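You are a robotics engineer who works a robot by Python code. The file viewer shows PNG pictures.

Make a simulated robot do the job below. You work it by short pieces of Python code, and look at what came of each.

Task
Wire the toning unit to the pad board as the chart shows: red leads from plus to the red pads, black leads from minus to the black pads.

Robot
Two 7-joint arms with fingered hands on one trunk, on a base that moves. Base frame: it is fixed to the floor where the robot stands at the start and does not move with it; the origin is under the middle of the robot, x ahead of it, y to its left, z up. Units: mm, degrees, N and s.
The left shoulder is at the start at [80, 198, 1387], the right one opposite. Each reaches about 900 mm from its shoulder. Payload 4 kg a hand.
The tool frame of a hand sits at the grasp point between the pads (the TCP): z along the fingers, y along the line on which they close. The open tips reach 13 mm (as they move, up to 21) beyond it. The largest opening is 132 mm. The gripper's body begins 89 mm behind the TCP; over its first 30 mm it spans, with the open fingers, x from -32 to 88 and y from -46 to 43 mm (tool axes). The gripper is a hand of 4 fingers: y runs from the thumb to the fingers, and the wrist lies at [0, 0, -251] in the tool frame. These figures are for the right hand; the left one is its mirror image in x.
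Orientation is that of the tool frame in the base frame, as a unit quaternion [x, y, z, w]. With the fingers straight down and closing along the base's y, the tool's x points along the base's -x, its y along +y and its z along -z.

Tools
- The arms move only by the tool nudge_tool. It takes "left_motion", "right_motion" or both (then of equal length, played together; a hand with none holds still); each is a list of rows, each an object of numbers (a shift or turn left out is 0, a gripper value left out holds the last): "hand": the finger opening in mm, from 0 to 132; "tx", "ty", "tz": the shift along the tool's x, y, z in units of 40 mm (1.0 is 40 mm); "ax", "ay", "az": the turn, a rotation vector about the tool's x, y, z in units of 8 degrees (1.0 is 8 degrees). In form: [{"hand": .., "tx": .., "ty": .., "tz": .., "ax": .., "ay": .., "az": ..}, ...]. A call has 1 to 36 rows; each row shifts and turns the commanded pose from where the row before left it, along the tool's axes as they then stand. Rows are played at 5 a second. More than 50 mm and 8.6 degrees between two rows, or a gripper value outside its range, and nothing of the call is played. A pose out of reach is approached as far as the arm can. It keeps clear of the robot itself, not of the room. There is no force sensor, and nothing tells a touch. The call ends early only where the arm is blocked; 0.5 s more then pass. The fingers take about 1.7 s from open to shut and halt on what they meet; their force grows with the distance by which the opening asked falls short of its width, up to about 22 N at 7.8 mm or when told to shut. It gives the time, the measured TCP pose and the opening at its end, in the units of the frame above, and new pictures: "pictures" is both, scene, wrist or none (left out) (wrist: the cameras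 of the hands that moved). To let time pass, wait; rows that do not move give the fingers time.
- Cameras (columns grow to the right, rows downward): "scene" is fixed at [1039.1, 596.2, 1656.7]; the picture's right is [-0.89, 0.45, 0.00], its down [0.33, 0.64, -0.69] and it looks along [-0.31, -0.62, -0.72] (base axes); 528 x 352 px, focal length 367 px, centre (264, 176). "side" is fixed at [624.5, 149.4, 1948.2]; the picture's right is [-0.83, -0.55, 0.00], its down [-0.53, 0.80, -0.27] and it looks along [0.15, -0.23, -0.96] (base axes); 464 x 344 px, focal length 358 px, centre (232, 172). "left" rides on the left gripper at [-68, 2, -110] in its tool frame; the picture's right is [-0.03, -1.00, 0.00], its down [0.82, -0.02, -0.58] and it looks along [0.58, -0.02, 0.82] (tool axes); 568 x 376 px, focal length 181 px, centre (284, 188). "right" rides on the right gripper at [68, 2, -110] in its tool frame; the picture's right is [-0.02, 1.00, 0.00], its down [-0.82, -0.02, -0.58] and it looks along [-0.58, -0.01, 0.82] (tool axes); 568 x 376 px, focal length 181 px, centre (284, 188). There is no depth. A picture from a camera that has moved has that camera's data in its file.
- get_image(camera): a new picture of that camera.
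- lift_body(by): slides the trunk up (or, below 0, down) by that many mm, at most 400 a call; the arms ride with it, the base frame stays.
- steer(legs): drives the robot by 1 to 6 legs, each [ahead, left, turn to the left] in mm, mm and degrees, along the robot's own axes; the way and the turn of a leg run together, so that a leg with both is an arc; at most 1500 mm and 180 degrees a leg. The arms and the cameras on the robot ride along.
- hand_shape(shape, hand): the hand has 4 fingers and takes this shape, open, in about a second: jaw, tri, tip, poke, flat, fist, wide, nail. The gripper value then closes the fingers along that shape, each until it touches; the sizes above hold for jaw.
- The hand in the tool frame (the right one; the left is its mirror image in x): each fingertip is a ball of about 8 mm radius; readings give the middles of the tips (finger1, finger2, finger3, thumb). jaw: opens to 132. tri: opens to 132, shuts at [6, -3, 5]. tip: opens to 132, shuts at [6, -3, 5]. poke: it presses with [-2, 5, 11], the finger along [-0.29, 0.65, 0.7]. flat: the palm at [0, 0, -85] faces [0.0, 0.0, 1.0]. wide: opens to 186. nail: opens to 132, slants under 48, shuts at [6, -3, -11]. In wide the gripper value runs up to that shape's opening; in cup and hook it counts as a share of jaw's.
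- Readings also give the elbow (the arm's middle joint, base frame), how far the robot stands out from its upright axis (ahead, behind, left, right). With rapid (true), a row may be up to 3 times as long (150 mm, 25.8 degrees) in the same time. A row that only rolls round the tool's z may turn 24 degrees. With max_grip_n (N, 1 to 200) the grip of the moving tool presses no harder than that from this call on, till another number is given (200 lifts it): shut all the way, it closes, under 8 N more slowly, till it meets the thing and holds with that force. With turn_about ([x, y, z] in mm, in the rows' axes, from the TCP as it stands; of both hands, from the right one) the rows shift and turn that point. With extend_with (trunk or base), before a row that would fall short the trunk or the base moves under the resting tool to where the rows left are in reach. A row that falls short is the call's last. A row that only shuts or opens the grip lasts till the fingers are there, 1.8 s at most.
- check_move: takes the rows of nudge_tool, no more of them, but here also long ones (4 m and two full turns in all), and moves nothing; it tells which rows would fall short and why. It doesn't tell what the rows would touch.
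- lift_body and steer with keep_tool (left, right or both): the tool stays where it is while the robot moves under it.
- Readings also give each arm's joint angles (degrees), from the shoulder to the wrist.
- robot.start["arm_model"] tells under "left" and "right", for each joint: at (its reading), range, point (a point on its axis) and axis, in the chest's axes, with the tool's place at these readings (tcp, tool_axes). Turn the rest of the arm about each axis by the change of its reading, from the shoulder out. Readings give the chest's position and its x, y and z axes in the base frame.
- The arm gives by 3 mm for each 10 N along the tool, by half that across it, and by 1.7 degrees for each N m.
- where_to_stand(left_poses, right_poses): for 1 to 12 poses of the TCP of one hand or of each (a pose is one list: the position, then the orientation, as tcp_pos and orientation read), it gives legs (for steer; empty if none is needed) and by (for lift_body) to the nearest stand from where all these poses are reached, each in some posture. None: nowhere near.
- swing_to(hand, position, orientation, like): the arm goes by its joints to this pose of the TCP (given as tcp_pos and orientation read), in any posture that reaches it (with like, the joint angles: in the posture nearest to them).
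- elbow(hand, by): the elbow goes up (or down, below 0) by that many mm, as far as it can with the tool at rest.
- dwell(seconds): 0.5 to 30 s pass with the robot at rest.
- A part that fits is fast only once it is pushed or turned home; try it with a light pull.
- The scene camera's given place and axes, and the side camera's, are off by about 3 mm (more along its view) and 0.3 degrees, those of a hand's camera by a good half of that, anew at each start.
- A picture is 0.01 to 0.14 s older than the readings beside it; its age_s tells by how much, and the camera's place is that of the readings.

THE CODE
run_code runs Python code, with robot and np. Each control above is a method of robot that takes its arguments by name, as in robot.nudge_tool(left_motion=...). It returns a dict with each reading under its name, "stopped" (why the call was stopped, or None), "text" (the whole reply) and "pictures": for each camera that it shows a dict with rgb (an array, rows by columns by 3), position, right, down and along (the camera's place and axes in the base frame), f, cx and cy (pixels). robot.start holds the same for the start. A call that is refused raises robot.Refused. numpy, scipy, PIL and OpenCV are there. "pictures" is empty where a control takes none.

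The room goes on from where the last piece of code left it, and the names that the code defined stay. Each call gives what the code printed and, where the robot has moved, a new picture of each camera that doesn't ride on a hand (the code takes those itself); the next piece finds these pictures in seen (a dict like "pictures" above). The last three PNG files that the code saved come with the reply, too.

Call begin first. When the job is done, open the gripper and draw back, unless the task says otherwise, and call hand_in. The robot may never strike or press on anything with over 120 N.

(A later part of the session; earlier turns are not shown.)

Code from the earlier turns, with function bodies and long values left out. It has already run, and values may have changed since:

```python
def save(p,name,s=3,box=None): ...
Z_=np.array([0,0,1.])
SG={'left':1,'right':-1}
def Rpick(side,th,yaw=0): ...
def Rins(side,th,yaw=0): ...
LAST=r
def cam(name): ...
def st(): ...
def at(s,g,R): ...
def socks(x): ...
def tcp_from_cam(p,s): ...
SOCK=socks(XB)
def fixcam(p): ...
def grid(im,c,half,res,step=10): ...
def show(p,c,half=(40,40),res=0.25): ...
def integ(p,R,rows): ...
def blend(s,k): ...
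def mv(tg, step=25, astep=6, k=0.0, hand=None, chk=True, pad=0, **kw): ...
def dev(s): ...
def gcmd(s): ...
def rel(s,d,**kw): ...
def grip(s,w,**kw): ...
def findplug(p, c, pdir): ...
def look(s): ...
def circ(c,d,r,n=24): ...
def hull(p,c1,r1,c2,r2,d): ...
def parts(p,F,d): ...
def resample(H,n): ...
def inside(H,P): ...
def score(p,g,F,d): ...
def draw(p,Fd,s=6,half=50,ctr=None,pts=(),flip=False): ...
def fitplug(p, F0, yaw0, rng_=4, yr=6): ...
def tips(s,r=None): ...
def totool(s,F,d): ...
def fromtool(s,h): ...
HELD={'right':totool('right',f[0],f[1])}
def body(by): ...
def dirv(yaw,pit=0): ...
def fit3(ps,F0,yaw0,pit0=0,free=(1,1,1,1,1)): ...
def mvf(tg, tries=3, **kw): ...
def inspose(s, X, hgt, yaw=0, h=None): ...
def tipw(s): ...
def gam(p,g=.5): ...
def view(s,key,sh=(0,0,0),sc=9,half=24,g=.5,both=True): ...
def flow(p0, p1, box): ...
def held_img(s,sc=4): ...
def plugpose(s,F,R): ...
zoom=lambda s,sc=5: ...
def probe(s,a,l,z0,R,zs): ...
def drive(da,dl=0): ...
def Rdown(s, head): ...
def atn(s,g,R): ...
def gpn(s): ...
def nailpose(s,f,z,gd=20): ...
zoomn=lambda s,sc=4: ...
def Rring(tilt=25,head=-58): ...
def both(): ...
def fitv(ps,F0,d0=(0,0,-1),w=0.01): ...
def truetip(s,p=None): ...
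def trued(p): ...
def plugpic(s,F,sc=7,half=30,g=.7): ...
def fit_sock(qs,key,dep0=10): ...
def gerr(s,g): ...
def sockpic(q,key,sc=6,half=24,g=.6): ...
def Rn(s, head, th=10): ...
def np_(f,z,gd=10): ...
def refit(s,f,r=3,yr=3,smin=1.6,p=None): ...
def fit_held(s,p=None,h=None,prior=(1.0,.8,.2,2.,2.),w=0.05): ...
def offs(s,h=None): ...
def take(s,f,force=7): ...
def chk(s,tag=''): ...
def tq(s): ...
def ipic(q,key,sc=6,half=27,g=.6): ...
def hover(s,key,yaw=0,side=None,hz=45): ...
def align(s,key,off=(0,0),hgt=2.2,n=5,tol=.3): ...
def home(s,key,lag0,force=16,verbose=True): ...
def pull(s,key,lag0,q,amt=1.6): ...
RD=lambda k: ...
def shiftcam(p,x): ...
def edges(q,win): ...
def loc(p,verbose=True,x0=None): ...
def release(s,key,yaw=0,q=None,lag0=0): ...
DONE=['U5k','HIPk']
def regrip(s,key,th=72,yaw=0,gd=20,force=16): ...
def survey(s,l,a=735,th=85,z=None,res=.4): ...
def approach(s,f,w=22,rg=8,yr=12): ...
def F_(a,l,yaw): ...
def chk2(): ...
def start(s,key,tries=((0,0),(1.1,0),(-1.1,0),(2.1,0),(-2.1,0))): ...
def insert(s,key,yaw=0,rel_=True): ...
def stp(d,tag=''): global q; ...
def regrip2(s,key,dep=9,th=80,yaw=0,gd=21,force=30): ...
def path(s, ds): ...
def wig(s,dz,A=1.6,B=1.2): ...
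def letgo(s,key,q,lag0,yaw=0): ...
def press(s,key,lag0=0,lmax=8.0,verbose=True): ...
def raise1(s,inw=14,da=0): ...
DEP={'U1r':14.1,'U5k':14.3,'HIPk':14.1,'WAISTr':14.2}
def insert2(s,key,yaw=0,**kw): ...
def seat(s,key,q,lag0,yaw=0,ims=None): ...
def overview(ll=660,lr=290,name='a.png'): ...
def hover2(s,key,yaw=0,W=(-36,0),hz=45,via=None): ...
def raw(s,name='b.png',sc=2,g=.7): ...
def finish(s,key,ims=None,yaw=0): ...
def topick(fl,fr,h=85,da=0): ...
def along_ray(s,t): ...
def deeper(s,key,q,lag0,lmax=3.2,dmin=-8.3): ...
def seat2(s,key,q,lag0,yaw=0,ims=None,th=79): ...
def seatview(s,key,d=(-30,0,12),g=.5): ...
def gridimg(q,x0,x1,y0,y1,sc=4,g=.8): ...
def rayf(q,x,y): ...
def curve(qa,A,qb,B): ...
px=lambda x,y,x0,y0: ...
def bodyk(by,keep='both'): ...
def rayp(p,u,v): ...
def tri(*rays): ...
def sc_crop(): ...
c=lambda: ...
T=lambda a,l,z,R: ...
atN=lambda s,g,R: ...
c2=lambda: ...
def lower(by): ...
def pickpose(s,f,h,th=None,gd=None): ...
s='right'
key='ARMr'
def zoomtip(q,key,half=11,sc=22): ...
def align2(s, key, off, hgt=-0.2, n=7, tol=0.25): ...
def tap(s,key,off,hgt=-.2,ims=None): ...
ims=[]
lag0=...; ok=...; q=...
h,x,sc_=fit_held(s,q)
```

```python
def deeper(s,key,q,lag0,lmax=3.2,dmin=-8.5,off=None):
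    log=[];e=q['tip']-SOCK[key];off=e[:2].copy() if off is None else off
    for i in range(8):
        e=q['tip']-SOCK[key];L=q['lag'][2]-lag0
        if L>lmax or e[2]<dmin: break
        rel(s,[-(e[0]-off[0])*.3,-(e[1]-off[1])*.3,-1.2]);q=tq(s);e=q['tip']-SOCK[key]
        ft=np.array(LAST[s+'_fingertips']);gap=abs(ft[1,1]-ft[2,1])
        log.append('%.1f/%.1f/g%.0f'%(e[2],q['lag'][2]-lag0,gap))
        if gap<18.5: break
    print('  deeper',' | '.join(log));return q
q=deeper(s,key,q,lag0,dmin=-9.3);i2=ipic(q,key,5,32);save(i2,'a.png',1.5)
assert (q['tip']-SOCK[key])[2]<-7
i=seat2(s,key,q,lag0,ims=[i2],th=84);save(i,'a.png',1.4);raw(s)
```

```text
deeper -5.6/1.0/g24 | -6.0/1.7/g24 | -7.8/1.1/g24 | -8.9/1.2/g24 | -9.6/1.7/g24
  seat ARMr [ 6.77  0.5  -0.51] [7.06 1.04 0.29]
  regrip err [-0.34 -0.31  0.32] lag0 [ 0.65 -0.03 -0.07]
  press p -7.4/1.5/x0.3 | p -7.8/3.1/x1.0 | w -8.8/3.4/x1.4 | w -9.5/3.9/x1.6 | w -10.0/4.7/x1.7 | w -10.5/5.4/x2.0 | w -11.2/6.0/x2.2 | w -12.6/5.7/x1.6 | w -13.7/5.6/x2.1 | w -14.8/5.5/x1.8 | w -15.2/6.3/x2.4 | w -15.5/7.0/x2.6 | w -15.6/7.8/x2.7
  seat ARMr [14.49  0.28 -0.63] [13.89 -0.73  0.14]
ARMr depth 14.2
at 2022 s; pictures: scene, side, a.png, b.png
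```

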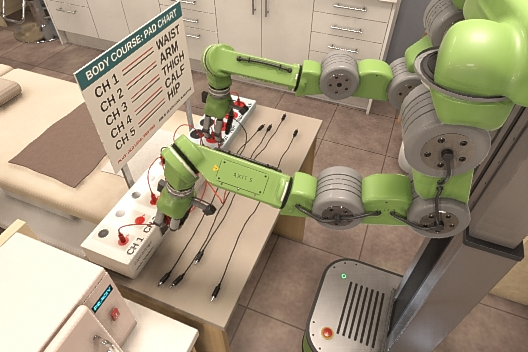

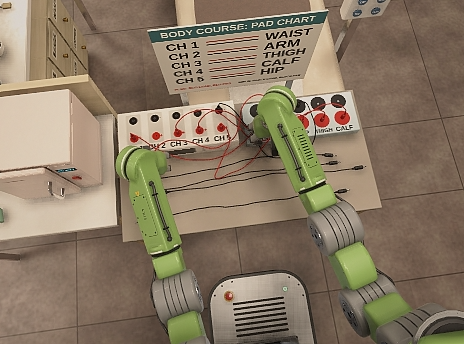

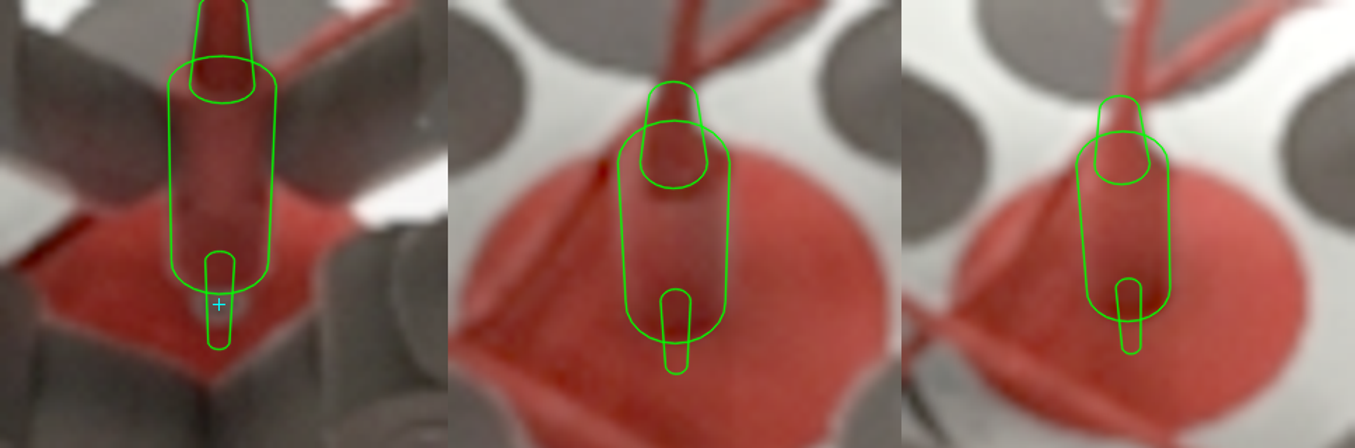

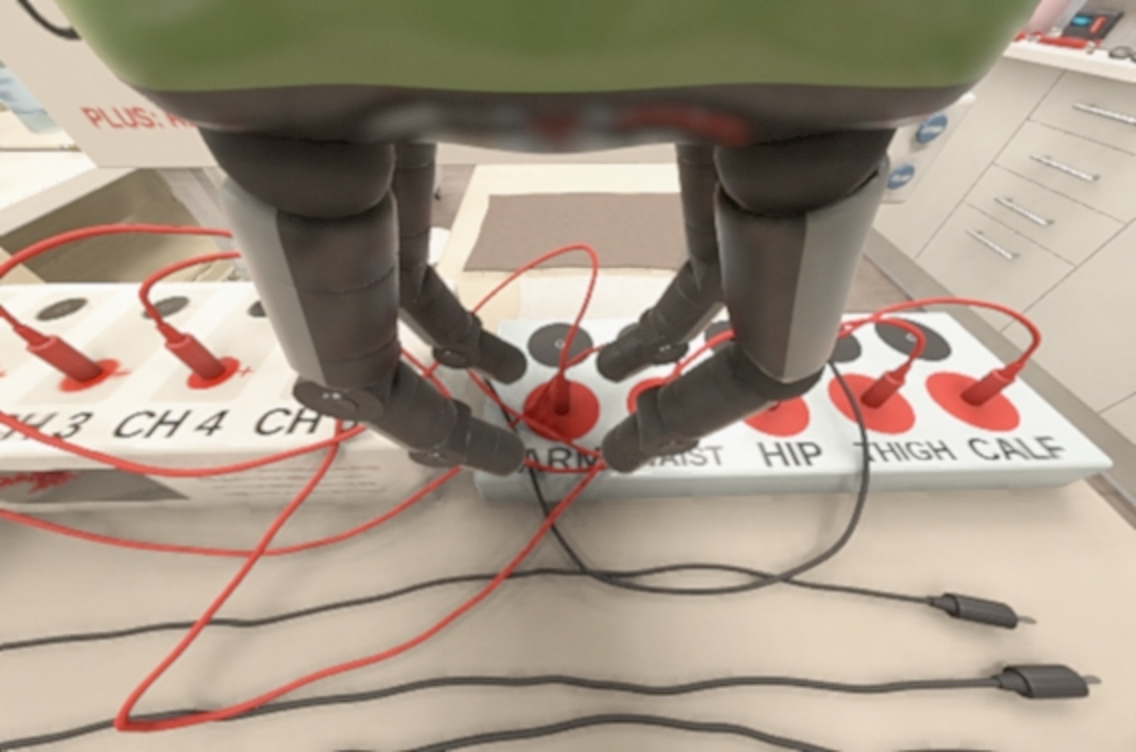

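```python
def enter(s,key,tries=((.4,.2),(1.8,.2),(-1.0,.2),(3.2,.2),(-2.3,.2),(1.0,1.2),(1.0,-.8),(4.3,.2)),hgt=1.0):
    ims=[]
    for off in tries:
        q,lag0,ok=tap(s,key,off,hgt,ims)
        if ok:
            h,x,sc_=fit_held(s,q);print('  in hand now',offs(s,h),x.round(1));return q,lag0
        q=tq(s);h,x,sc_=fit_held(s,q)
        if np.linalg.norm(h[0]-HELD[s][0])>1.0:
            print('  shifted',offs(s,h),round(sc_,1))
            if sc_<2 or np.linalg.norm(h[0]-HELD[s][0])>2.5: save(ipic(q,key),'a.png',1.5);raise RuntimeError('plug shifted')
            HELD[s]=h
    save(np.hstack(ims[:4]),'a.png',1);raise RuntimeError('did not enter')
mvf({'right':at('right',[650,330,955],Rins('right',75))},step=16,k=.3)
s='left';key='U2r'
mvf({s:inspose(s,SOCK[key]+[-55,5,0],42)},step=12,k=.3)
mv({s:inspose(s,SOCK[key]+[-8,14,0],34)},step=10,k=.3)
mv({s:inspose(s,SOCK[key]+[-4,14,0],14)},step=8,k=.3)
p,h,sc_=chk(s,'hover');i0=draw(gam(p,.6),[fromtool(s,h)],5,32,flip=True)
assert sc_>2 and np.linalg.norm(h[0]-HELD[s][0])<2.5
HELD[s]=h
mv({s:inspose(s,SOCK[key],7)},step=6);raw(s)
q,lag0=enter(s,key);q=deeper(s,key,q,lag0,dmin=-9.0);i2=ipic(q,key,5,32);save(np.hstack([i0,i2]),'a.png',1.5)
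```

```text
hover off-axis 2.4 gd 20.6 pitch 20.3 yaw -1.8 score 5.3 w 0.0 [ 11.2 -11.9] t 2030.0
  aligned2 [0.55 0.2  0.5 ] lag [-0.77  0.21  0.95] 5
  in (0.4, 0.2) 0.8 0.1 -0.7/0.1 | 0.7 0.2 -1.5/0.6 | 1.0 0.4 -2.3/1.1 | 0.6 -0.2 -4.1/0.5
  in hand now off-axis 3.6 gd 20.4 pitch 20.5 yaw -2.5 [ 1.2  0.1 -0.1  0.6 -0.2]
  deeper -4.9/0.9/g23 | -5.3/1.7/g23 | -7.0/1.2/g23 | -9.1/0.3/g23
at 2044 s; pictures: scene, side, b.png, a.png
```

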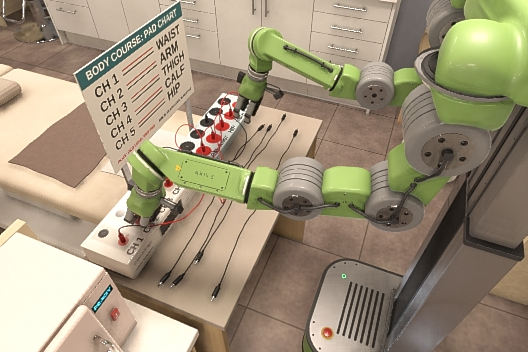

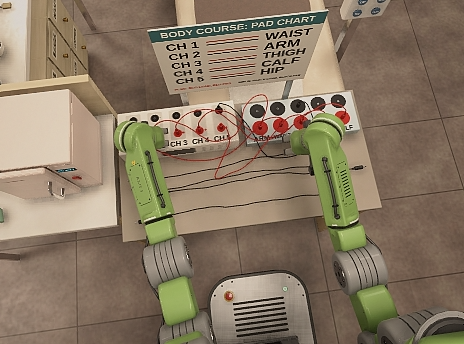

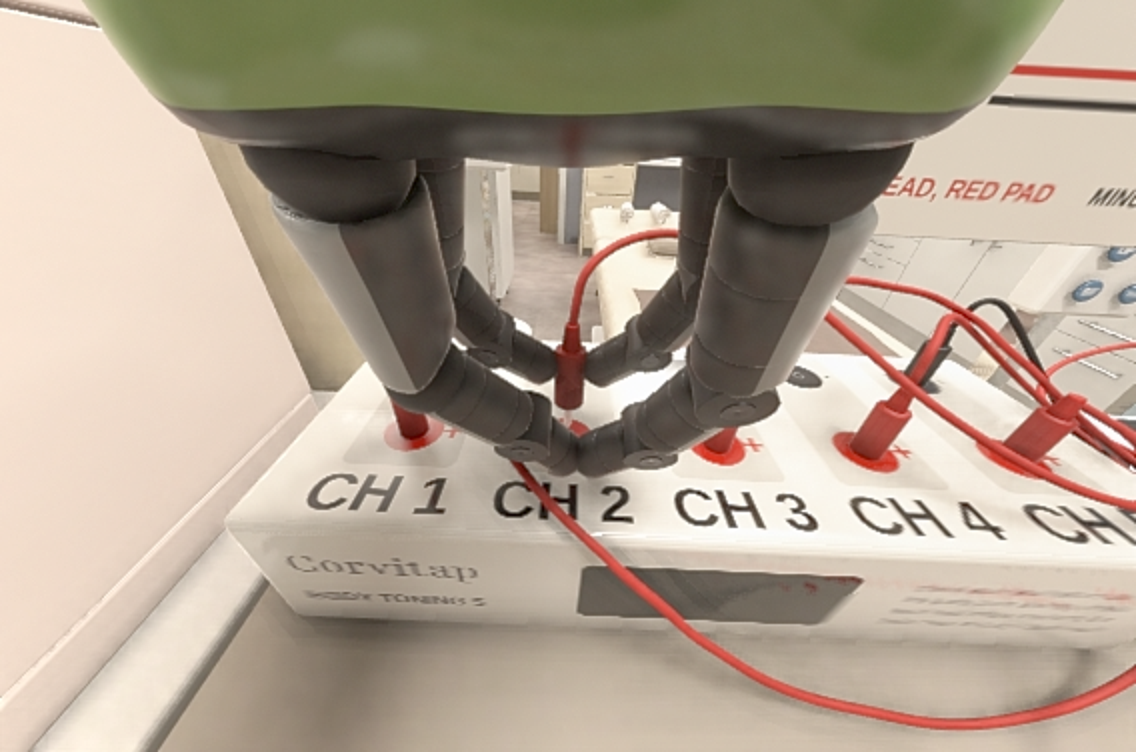

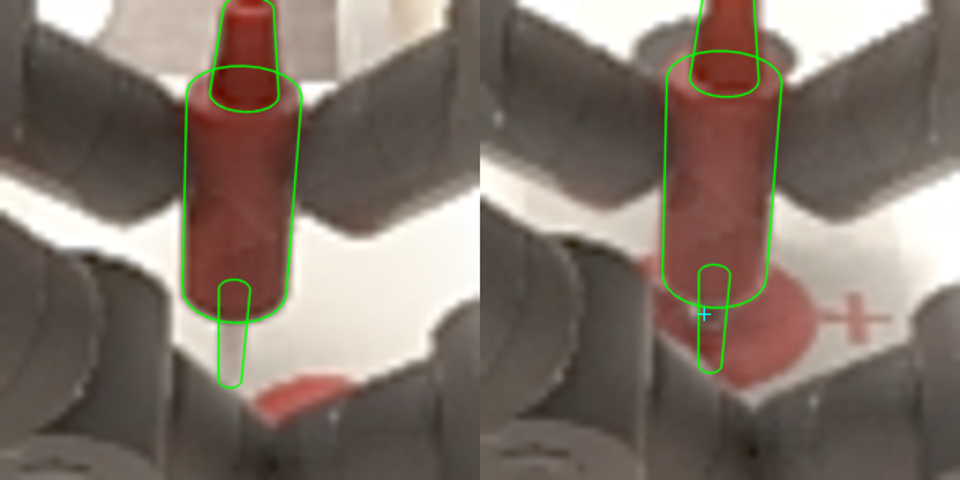

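```python
i=seat2(s,key,q,lag0,th=83);save(i,'b.png',1.4)
pl,pr=overview(700,300)
```

```text
seat U2r [8.45 1.22 0.17] [ 3.2   1.71 -0.46]
Traceback (most recent call last):
  File "code195", line 2, in <module>
    i=seat2(s,key,q,lag0,th=83);save(i,'b.png',1.4)
  File "code149", line 7, in seat2
    if dep<4.5: save(np.hstack(ims+[im[:320]]),'a.png',1);raise RuntimeError('plug not in')
                                                          ^^^^^^^^^^^^^^^^^^^^^^^^^^^^^^^^^
RuntimeError: plug not in
at 2050 s; pictures: scene, side, a.png
```

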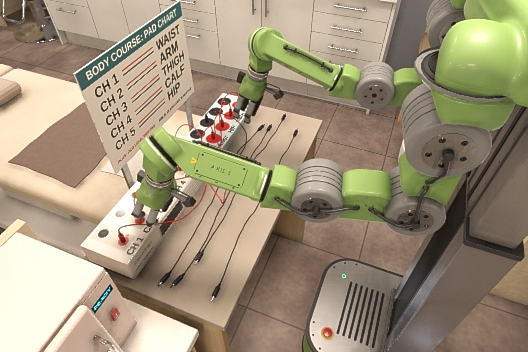

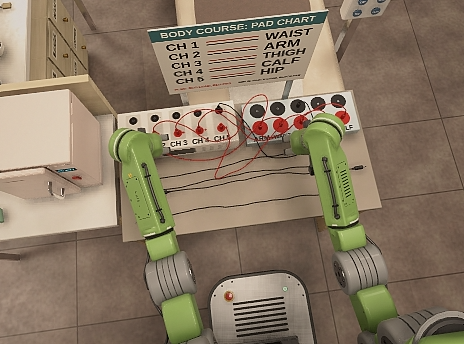

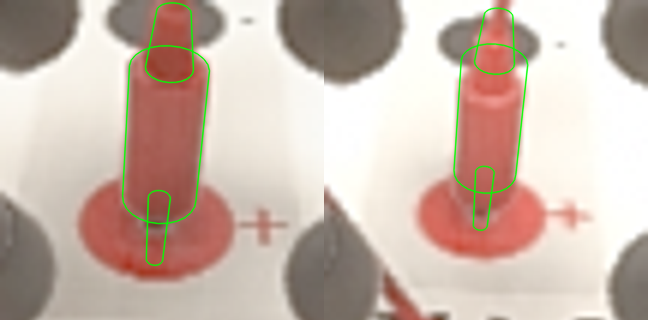

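```python
def seat3(s,key,dep,yaw=0,th=79):
    for k in range(3):
        q,lag0=regrip2(s,key,dep,th=th,yaw=yaw,gd=21.0);q=press(s,key,lag0);im,dep=letgo(s,key,q,lag0,yaw)
        if dep>=13.6: break
        if dep<7: save(im,'a.png',1.5);raise RuntimeError('look at seat')
    DEP[key]=round(float(dep),1);print(key,'depth',DEP[key])
    if key not in DONE: DONE.append(key)
    rel(s,-dirv(yaw)*10+Z_*25,step=14);return im
def seat2(s,key,q,lag0,yaw=0,ims=None,th=79):
    est=-(q['tip']-SOCK[key])[2];im,dep=letgo(s,key,q,lag0,yaw)
    if not 4.5<dep<11.5: save(im,'a.png',1.5);raise RuntimeError('look at seat (est %.1f)'%est)
    im2=seat3(s,key,dep,yaw,th);return np.hstack((ims or [])+[im[:320],im2[:320]])
i=seat3(s,key,8.0,th=83);save(i,'b.png',1.4)
pl,pr=overview(700,300)
```

```text
regrip err [-0.09  0.12  0.04] lag0 [ 0.41 -0.22 -0.85]
  press p -9.2/0.7/x0.5 | p -9.4/2.5/x0.2 | p -9.9/3.3/x0.4 | w -10.9/3.6/x1.3 | w -11.3/4.5/x1.0 | w -11.6/5.6/x0.9 | w -12.2/5.9/x1.2 | w -12.6/6.5/x1.5 | w -13.6/6.5/x1.5 | w -14.4/6.7/x1.9 | w -15.1/7.0/x2.0 | w -16.1/6.9/x1.9 | w -16.7/7.4/x2.1 | w -16.8/8.3/x1.3
  seat U2r [13.23  0.07 -1.02] [12.84 -0.05 -1.68]
  regrip err [-0.06  0.17  0.06] lag0 [ 0.85 -1.29  1.62]
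  press p -14.5/0.5/x0.0 | p -14.8/2.2/x0.3 | p -15.1/3.5/x0.5 | w -15.5/4.5/x0.5 | w -15.6/5.6/x0.7 | w -15.9/6.3/x0.9
  seat U2r [14.67 -0.55  1.23] [14.64 -0.5   1.67]
U2r depth 14.7
at 2107 s; pictures: scene, side, b.png, a.png
```

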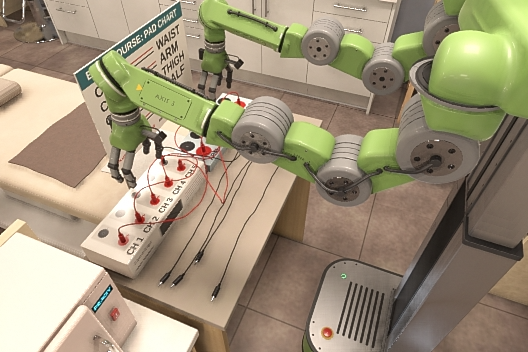

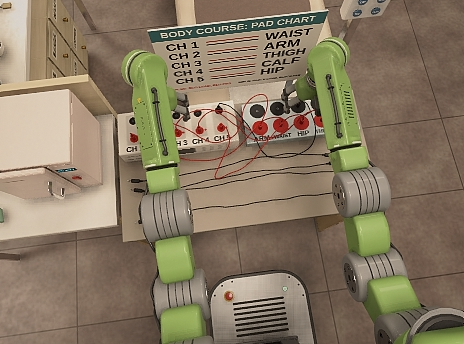

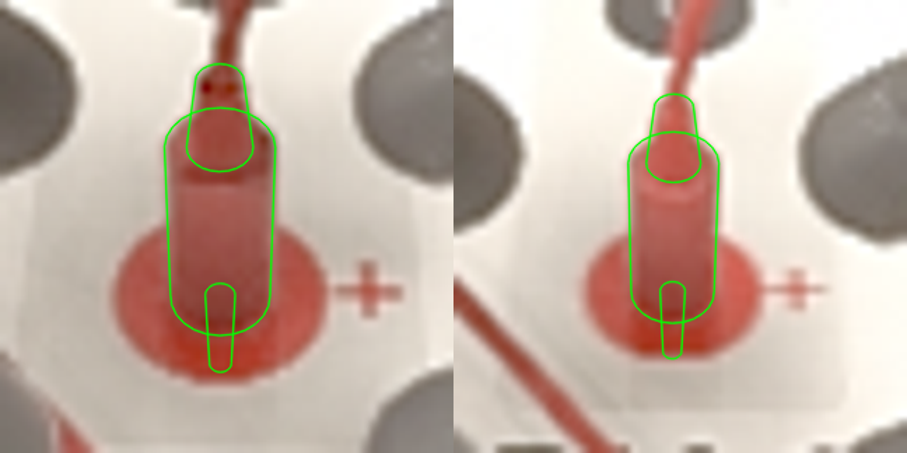

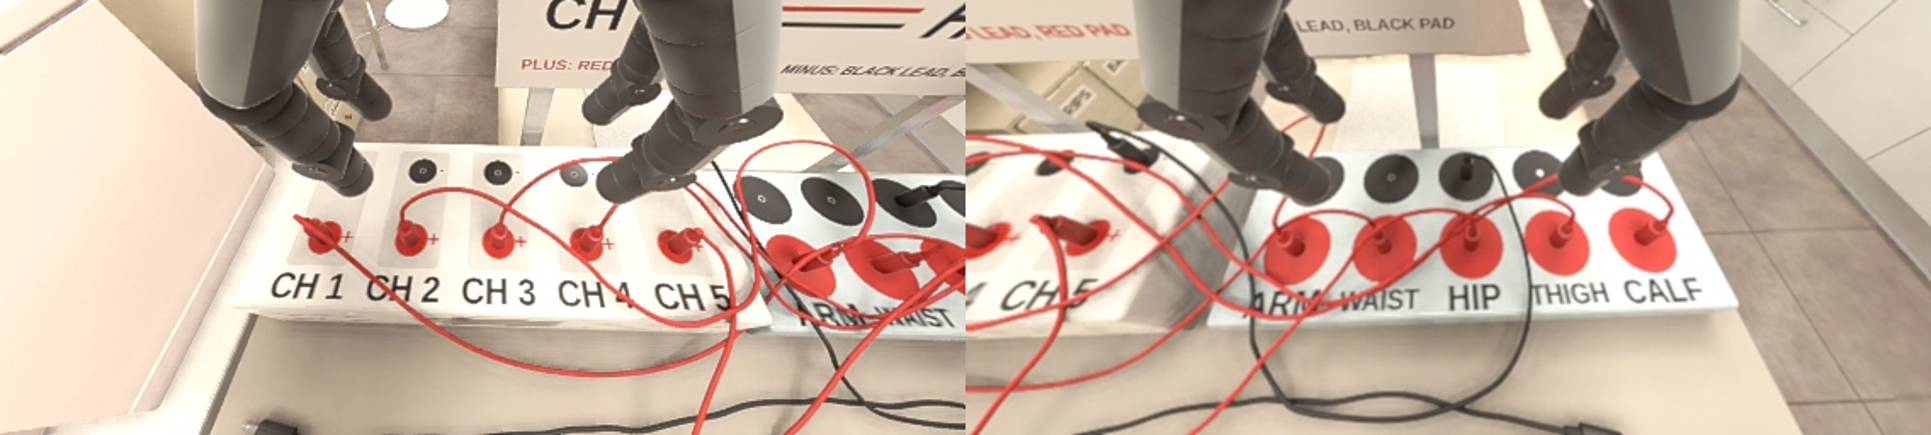

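```python
fl=F_(508,848,90);fr=F_(503,171,-90)
mvf({'right':at('right',[640,220,975],Rins('right',72)),'left':at('left',[640,740,1000],Rins('left',72))},step=22,k=.3,hand=40)
mvf({'right':pickpose('right',fr,85,th=55),'left':pickpose('left',fl,85,th=55)},step=22,astep=6,k=.3)
pr=look('right');pl=look('left')
save(np.hstack([show(pl,(540,820,804),(90,90),.3),show(pr,(540,190,804),(90,90),.3)]),'b.png',1.3);st()
```

```text
left [506.46 832.29 911.6 ] z [-0.0, 0.82, -0.57] w 39.0 q [-6.6, -25.5, 65.4, 62.5, -10.6, -128.6, -140.3] elb [ 199.94  663.2  1025.8 ]
right [502.38 187.1  910.2 ] z [-0.0, -0.82, -0.57] w 39.6 q [-18.1, -26.6, 76.2, 47.7, -1.9, -139.6, -122.1] elb [ 210.09  298.08 1054.9 ]
chest [  60.08  474.87 1283.6 ] t 2114.6
at 2115 s; pictures: scene, side, b.png
```

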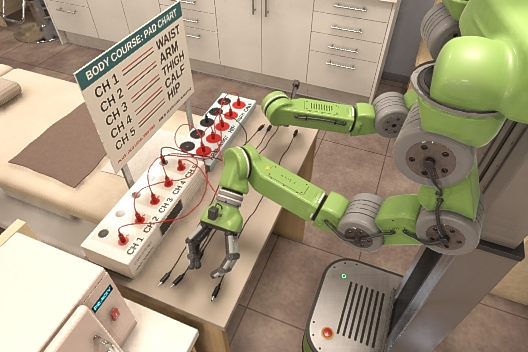

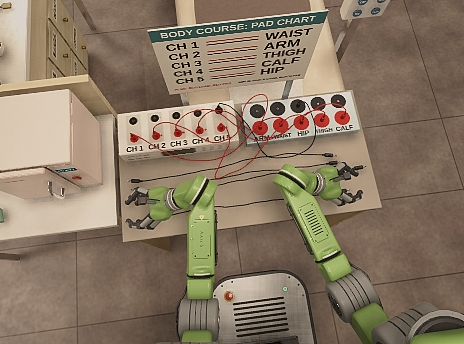

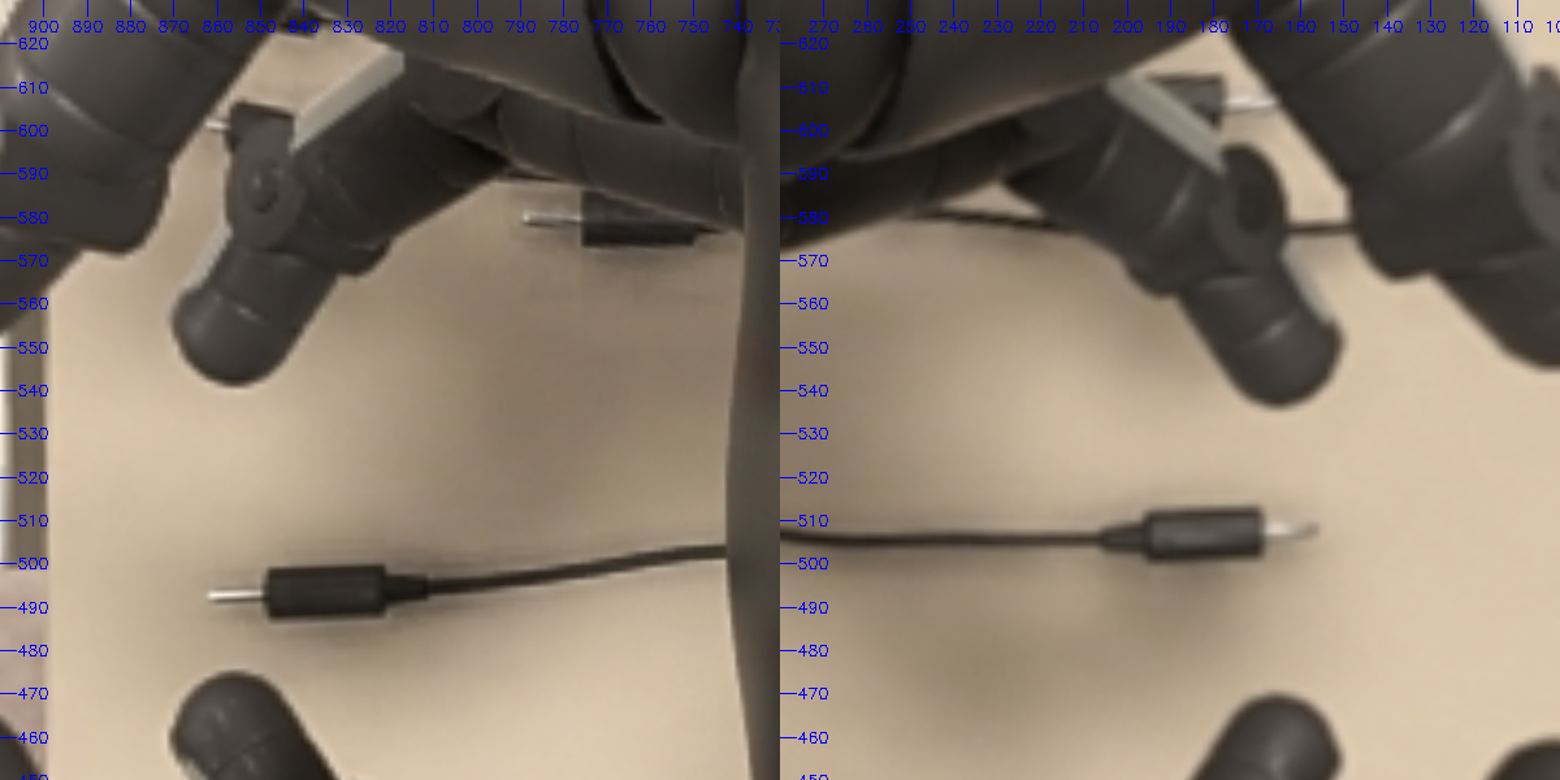

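```python
fl=F_(493,848,92);fr=F_(507,169,-89)
fr,p=approach('right',fr,w=22)
i1=take('right',fr)
raise1('right',14,15);p,h,sc_=chk('right')
fl,p=approach('left',fl,w=22,rg=10)
i2=take('left',fl);save(np.vstack([i1,i2]),'a.png',1.1)
```

```text
fit [507.62 168.77] -86.7 score 3.6 dev [-0.35 -0.06  0.1 ]
  fit [506.48 168.69] -86.9 score 3.7 dev [-0.52  0.66  0.56]
  fit [507.   168.37] -87.3 score 3.7 dev [-0.25 -0.42 -1.56]
  fit [505.76 168.56] -87.3 score 3.8 dev [0.48 1.35 0.54]
  l shift -0.25
  grip 2.6 [[-18.1, 13.2, 4.8], [-18.4, -10.9, 6.0]]
  before off-axis 2.6 gd 21.2 pitch 18.0 yaw -0.0 
  after  off-axis 2.9 gd 21.3 pitch 16.9 yaw 0.2 3.0 [[-18.1, 13.2, 4.8], [-17.3, -11.6, 5.0]]
 off-axis 2.7 gd 21.3 pitch 17.1 yaw 0.4 score 3.1 w 2.4 [ 13.2 -11.6] t 2125.4
  fit [499.33 849.13] 91.7 score 5.4 dev [ 0.18 -0.08 -0.56]
  fit [500.35 849.79] 91.9 score 5.4 dev [-0.55 -0.55 -0.04]
  fit [500.51 849.26] 92.3 score 4.9 dev [-1.05  0.13 -0.16]
  fit [501.19 849.98] 91.4 score 5.1 dev [-0.02 -0.23  0.64]
  l shift 0.69
  grip 2.5 [[18.5, 12.8, 6.0], [17.8, -12.2, 6.2]]
  before off-axis 2.6 gd 22.2 pitch 18.0 yaw -0.9 
  after  off-axis 3.1 gd 22.1 pitch 17.4 yaw 0.9 3.8 [[17.9, 11.8, 4.5], [18.0, -12.2, 5.1]]
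at 2134 s; pictures: scene, side, a.png
```

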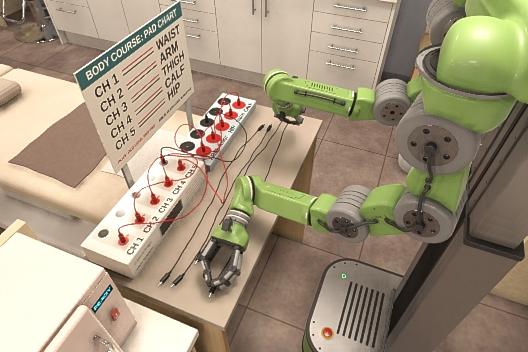

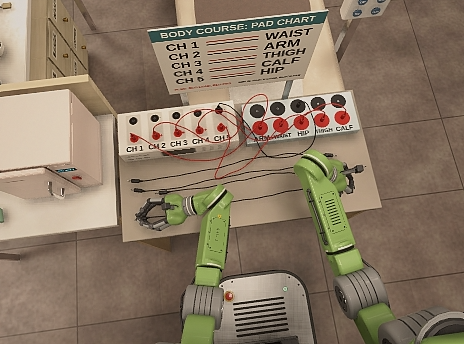

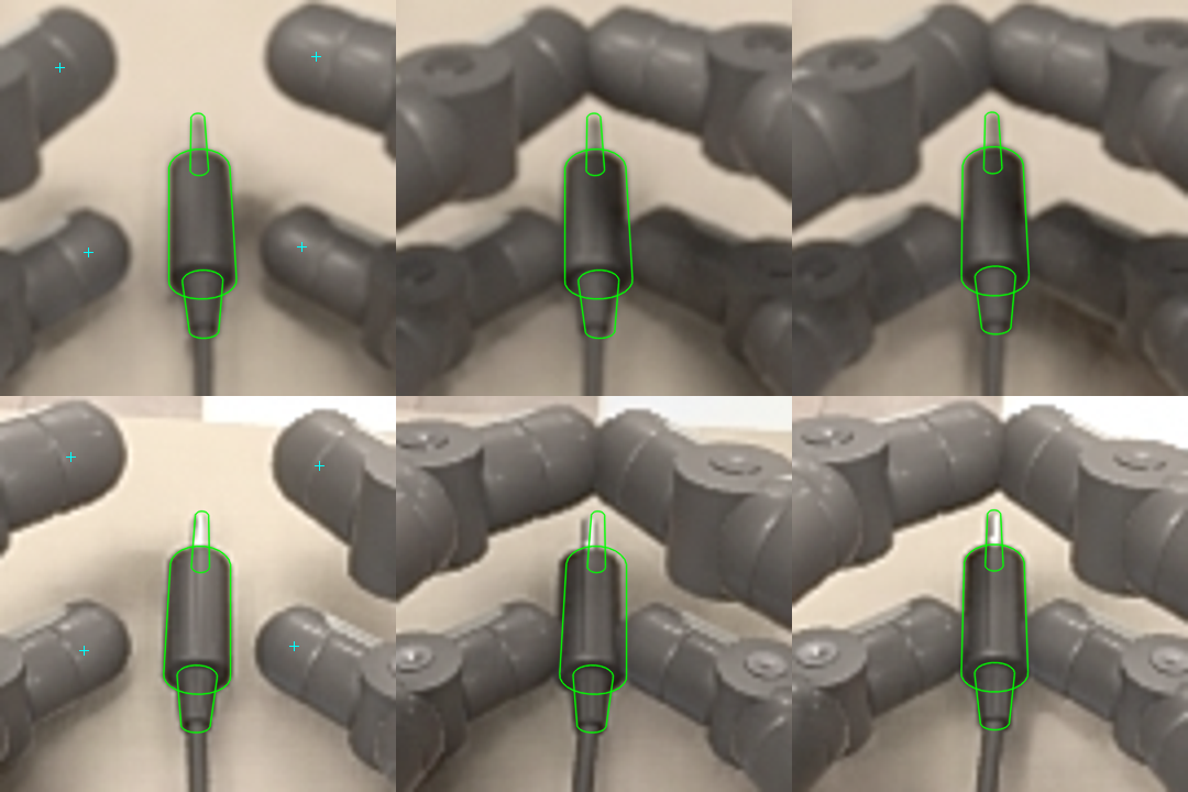

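```python
raise1('left',22,28)
mvf({'left':at('left',[560,735,950],Rpick('left',32)),'right':at('right',[560,185,950],Rpick('right',32))},step=14,astep=5,k=.3)
mvf({'left':at('left',[650,640,1010],Rins('left',72)),'right':at('right',[650,150,990],Rins('right',72))},step=14,astep=5,k=.3)
def upd_held(s,tag=''):
    p,h,sc_=chk(s,tag or s);d=np.linalg.norm(h[0]-HELD[s][0]);im=draw(gam(p,.6),[fromtool(s,h)],5,32,flip=True)
    if d>2.5 or sc_<1.2: save(im,'a.png',1.5);raise RuntimeError('plug moved or poor fit')
    if sc_>2.4: HELD[s]=h
    return im
ims=[upd_held(k) for k in SG]
s='right';key='CALFk'
mvf({'left':at('left',[690,605,1010],Rins('left',72)),s:inspose(s,SOCK[key]+[-8,-12,0],85)},step=12,astep=4,k=.3)
ims.append(upd_held(s));save(np.hstack(ims),'a.png',1.4);raw(s);st()
```

```text
left off-axis 3.5 gd 22.1 pitch 18.0 yaw -0.2 score 5.3 w 2.6 [ 11.8 -12.2] t 2144.0
right off-axis 2.9 gd 21.3 pitch 16.5 yaw -0.6 score 3.4 w 2.4 [ 13.2 -11.6] t 2144.0
right off-axis 2.8 gd 21.4 pitch 15.9 yaw -0.4 score 4.2 w 2.4 [ 13.2 -11.6] t 2148.4
left [ 670.62  605.31 1009.8 ] z [0.31, 0.01, -0.95] w 2.6 q [-8.0, -1.2, 87.6, 30.7, 39.7, -122.9, -39.8] elb [ 303.01  650.99 1144.2 ]
right [782.76 124.77 952.9 ] z [0.28, 0.01, -0.96] w 2.4 q [14.6, 42.5, 43.5, 12.6, 35.2, -99.2, -74.5] elb [ 410.71  200.54 1187.5 ]
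chest [  61.35  473.89 1286.9 ] t 2148.4
at 2148 s; pictures: scene, side, a.png, b.png
```

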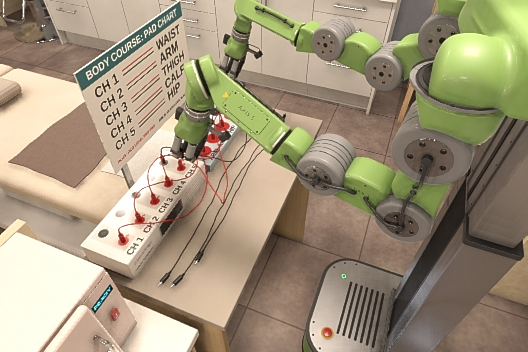

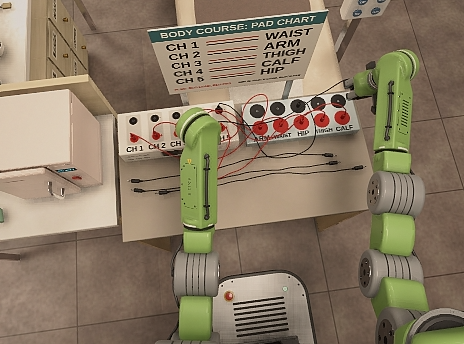

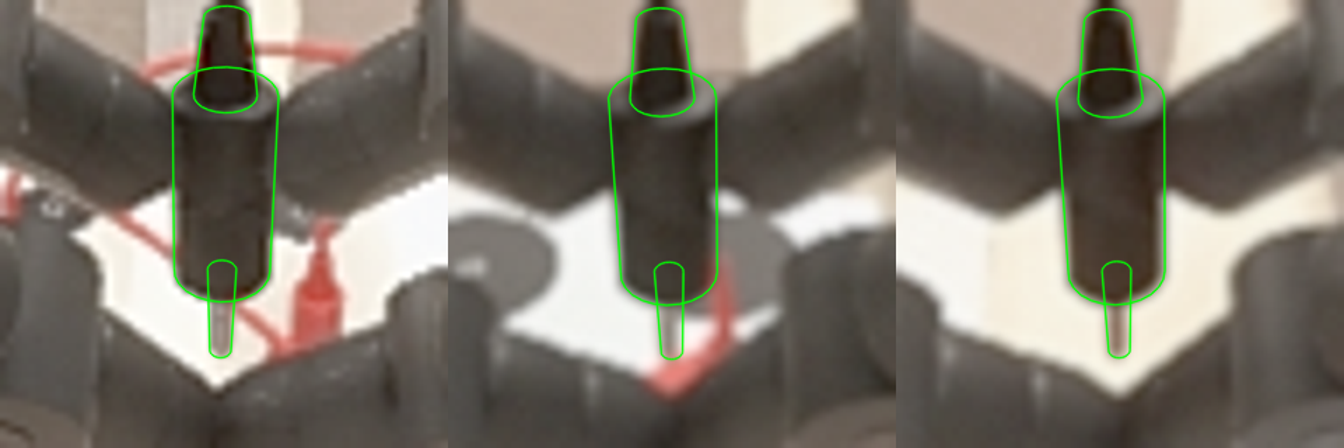

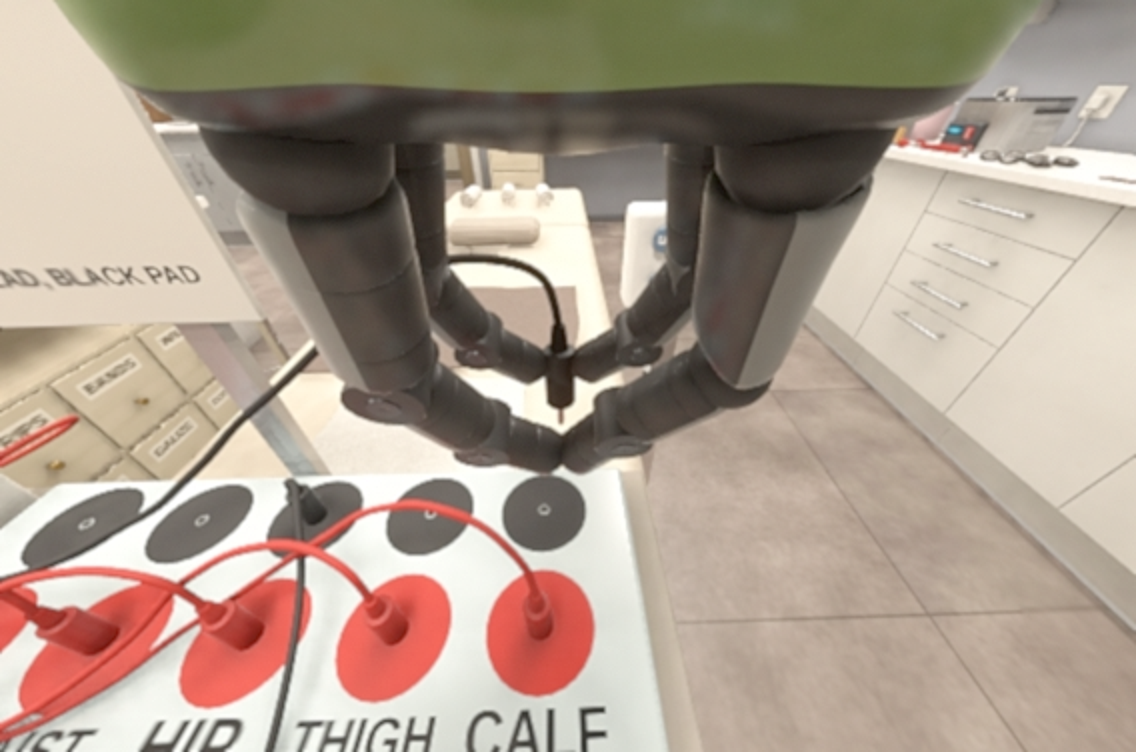

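```python
mvf({'left':at('left',[695,600,990],Rins('left',72)),s:inspose(s,SOCK[key]+[0,-4,0],30)},step=10,k=.3)
mv({s:inspose(s,SOCK[key],7)},step=6);raw(s);st()
q,lag0=enter(s,key);q=deeper(s,key,q,lag0,dmin=-9.0);i2=ipic(q,key,5,32,.5);save(i2,'a.png',1.5)
```

```text
left [677.11 599.67 989.7 ] z [0.31, 0.01, -0.95] w 2.6 q [-8.5, -0.9, 84.5, 30.8, 37.2, -118.7, -41.6] elb [ 305.52  646.56 1136.6 ]
right [790.42 137.85 876.2 ] z [0.28, 0.01, -0.96] w 2.4 q [13.1, 46.5, 28.6, 13.5, 29.6, -86.8, -78.9] elb [ 423.9   206.57 1166.1 ]
chest [  62.33  473.04 1286.4 ] t 2151.5
  aligned2 [0.38 0.07 0.63] lag [-1.24 -0.38  0.71] 6
  in (0.4, 0.2) 1.1 -0.3 -1.1/-0.4 | 0.4 -0.0 -2.2/-0.2 | 1.4 -0.3 -3.1/0.1 | 1.5 -0.2 -4.2/0.3
  in hand now off-axis 3.3 gd 21.5 pitch 15.3 yaw -0.2 [-0.5  0.1  0.  -0.2 -0.6]
  deeper -5.2/0.6/g25 | -5.9/1.0/g25 | -7.7/0.5/g25 | -8.9/0.5/g25 | -9.3/1.2/g25
at 2160 s; pictures: scene, side, b.png, a.png
```

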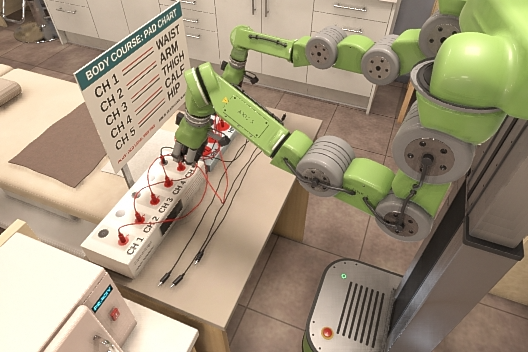

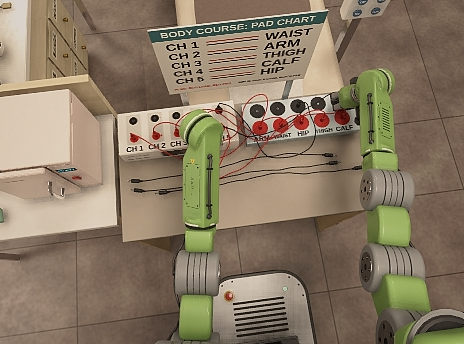

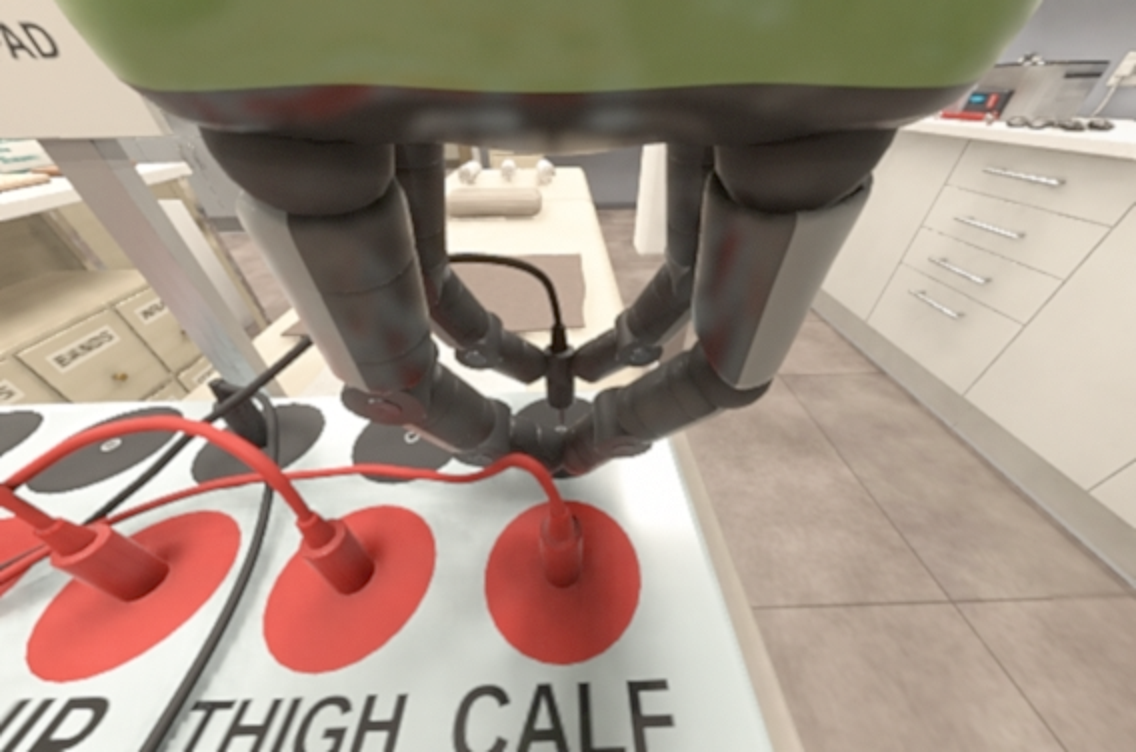

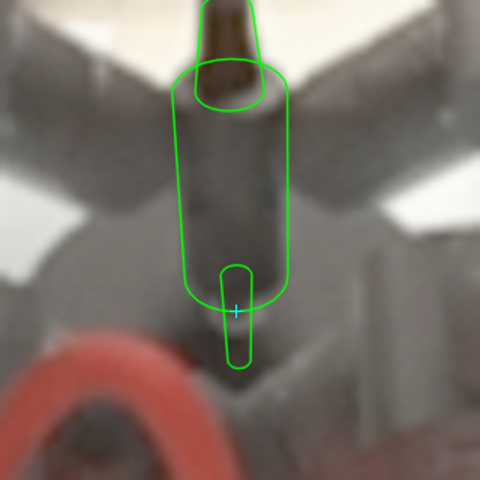

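```python
i=seat2(s,key,q,lag0,th=79);save(i,'a.png',1.4);raw(s);st()
```

```text
seat CALFk [ 7.87  0.68 -1.34] [ 7.39  0.46 -2.58]
  regrip err [ 0.42 -0.41  0.01] lag0 [ 0.16 -1.01 -0.7 ]
  press p -9.1/0.6/x0.0 | p -9.5/2.0/x0.1 | p -10.1/3.3/x1.2 | w -10.7/3.9/x1.2 | w -11.3/4.6/x1.1 | w -11.9/5.3/x1.5 | w -12.4/6.1/x1.0 | w -13.0/6.5/x1.6 | w -14.4/6.1/x0.9 | w -15.7/5.8/x0.7 | w -16.5/6.1/x0.7 | w -16.6/6.8/x0.6 | w -16.7/7.7/x0.2
  seat CALFk [14.82 -0.46 -0.08] [14.7  -0.66 -0.22]
CALFk depth 14.8
left [676.5  598.21 988.5 ] z [0.31, -0.0, -0.95] w 2.6 q [-8.3, -2.3, 87.2, 26.4, 35.2, -114.1, -44.0] elb [ 300.81  646.93 1150.4 ]
right [739.3 139.1 929.2] z [0.2, -0.01, -0.98] w 24.7 q [13.4, 31.1, 46.8, 22.9, 37.4, -108.8, -68.5] elb [ 386.15  217.25 1156.  ]
chest [  60.51  472.77 1299.3 ] t 2202.2
at 2202 s; pictures: scene, side, a.png, b.png
```

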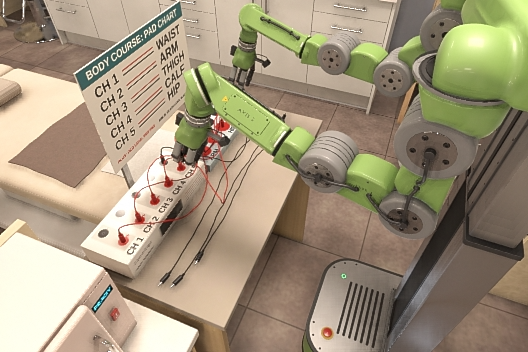

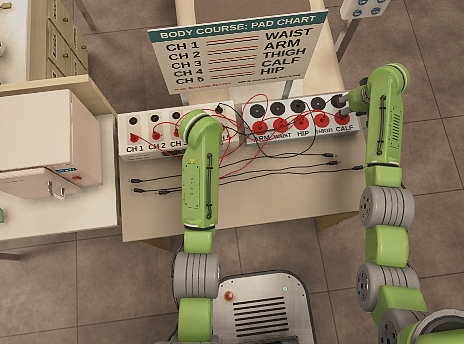

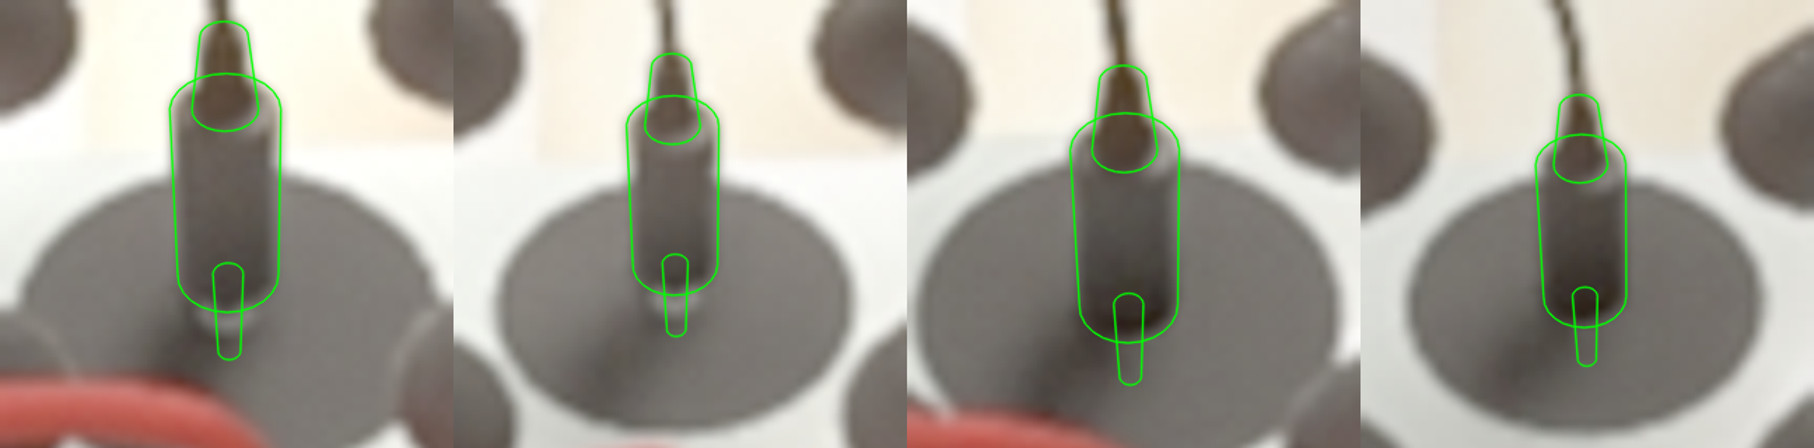

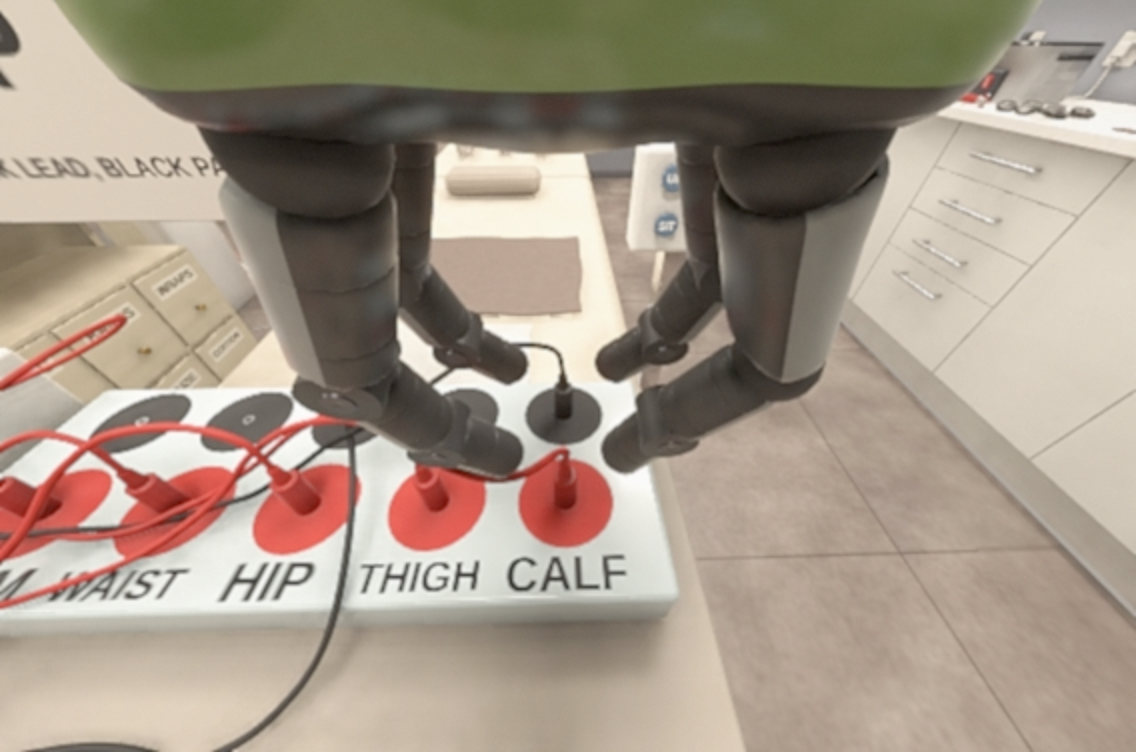

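```python
mvf({'right':at('right',[680,220,985],Rins('right',75))},step=16,k=.3)
s='left';key='U4k';i0=upd_held(s)
mvf({s:inspose(s,SOCK[key]+[-40,0,0],88)},step=10,k=.3);qa=tq(s)
mvf({s:inspose(s,SOCK[key]+[-2,0,0],72)},step=8,k=.3);qb=tq(s);i1=upd_held(s)
save(gridimg(qa,160,420,170,330),'a.png',1.2);save(gridimg(qb,160,420,170,330),'b.png',1.2);save(cam('scene')['rgb'][100:220,100:220],'c.png',7);st()
```

```text
left off-axis 3.8 gd 22.1 pitch 18.7 yaw -0.7 score 5.1 w 2.6 [ 11.8 -12.2] t 2205.0
left off-axis 3.8 gd 22.2 pitch 18.5 yaw -0.5 score 5.5 w 2.6 [ 11.8 -12.2] t 2208.8
left [789.83 618.68 981.5 ] z [0.32, -0.01, -0.95] w 2.6 q [-4.5, 33.1, 54.1, 14.9, 29.9, -99.9, -54.2] elb [ 401.36  649.5  1196.  ]
right [658.38 219.77 987.  ] z [0.26, -0.01, -0.97] w 24.7 q [6.3, -2.9, 80.6, 37.0, 44.3, -123.6, -53.0] elb [ 301.25  256.47 1136.4 ]
chest [  62.45  473.33 1306.  ] t 2208.8
at 2209 s; pictures: scene, side, a.png, b.png, c.png
```

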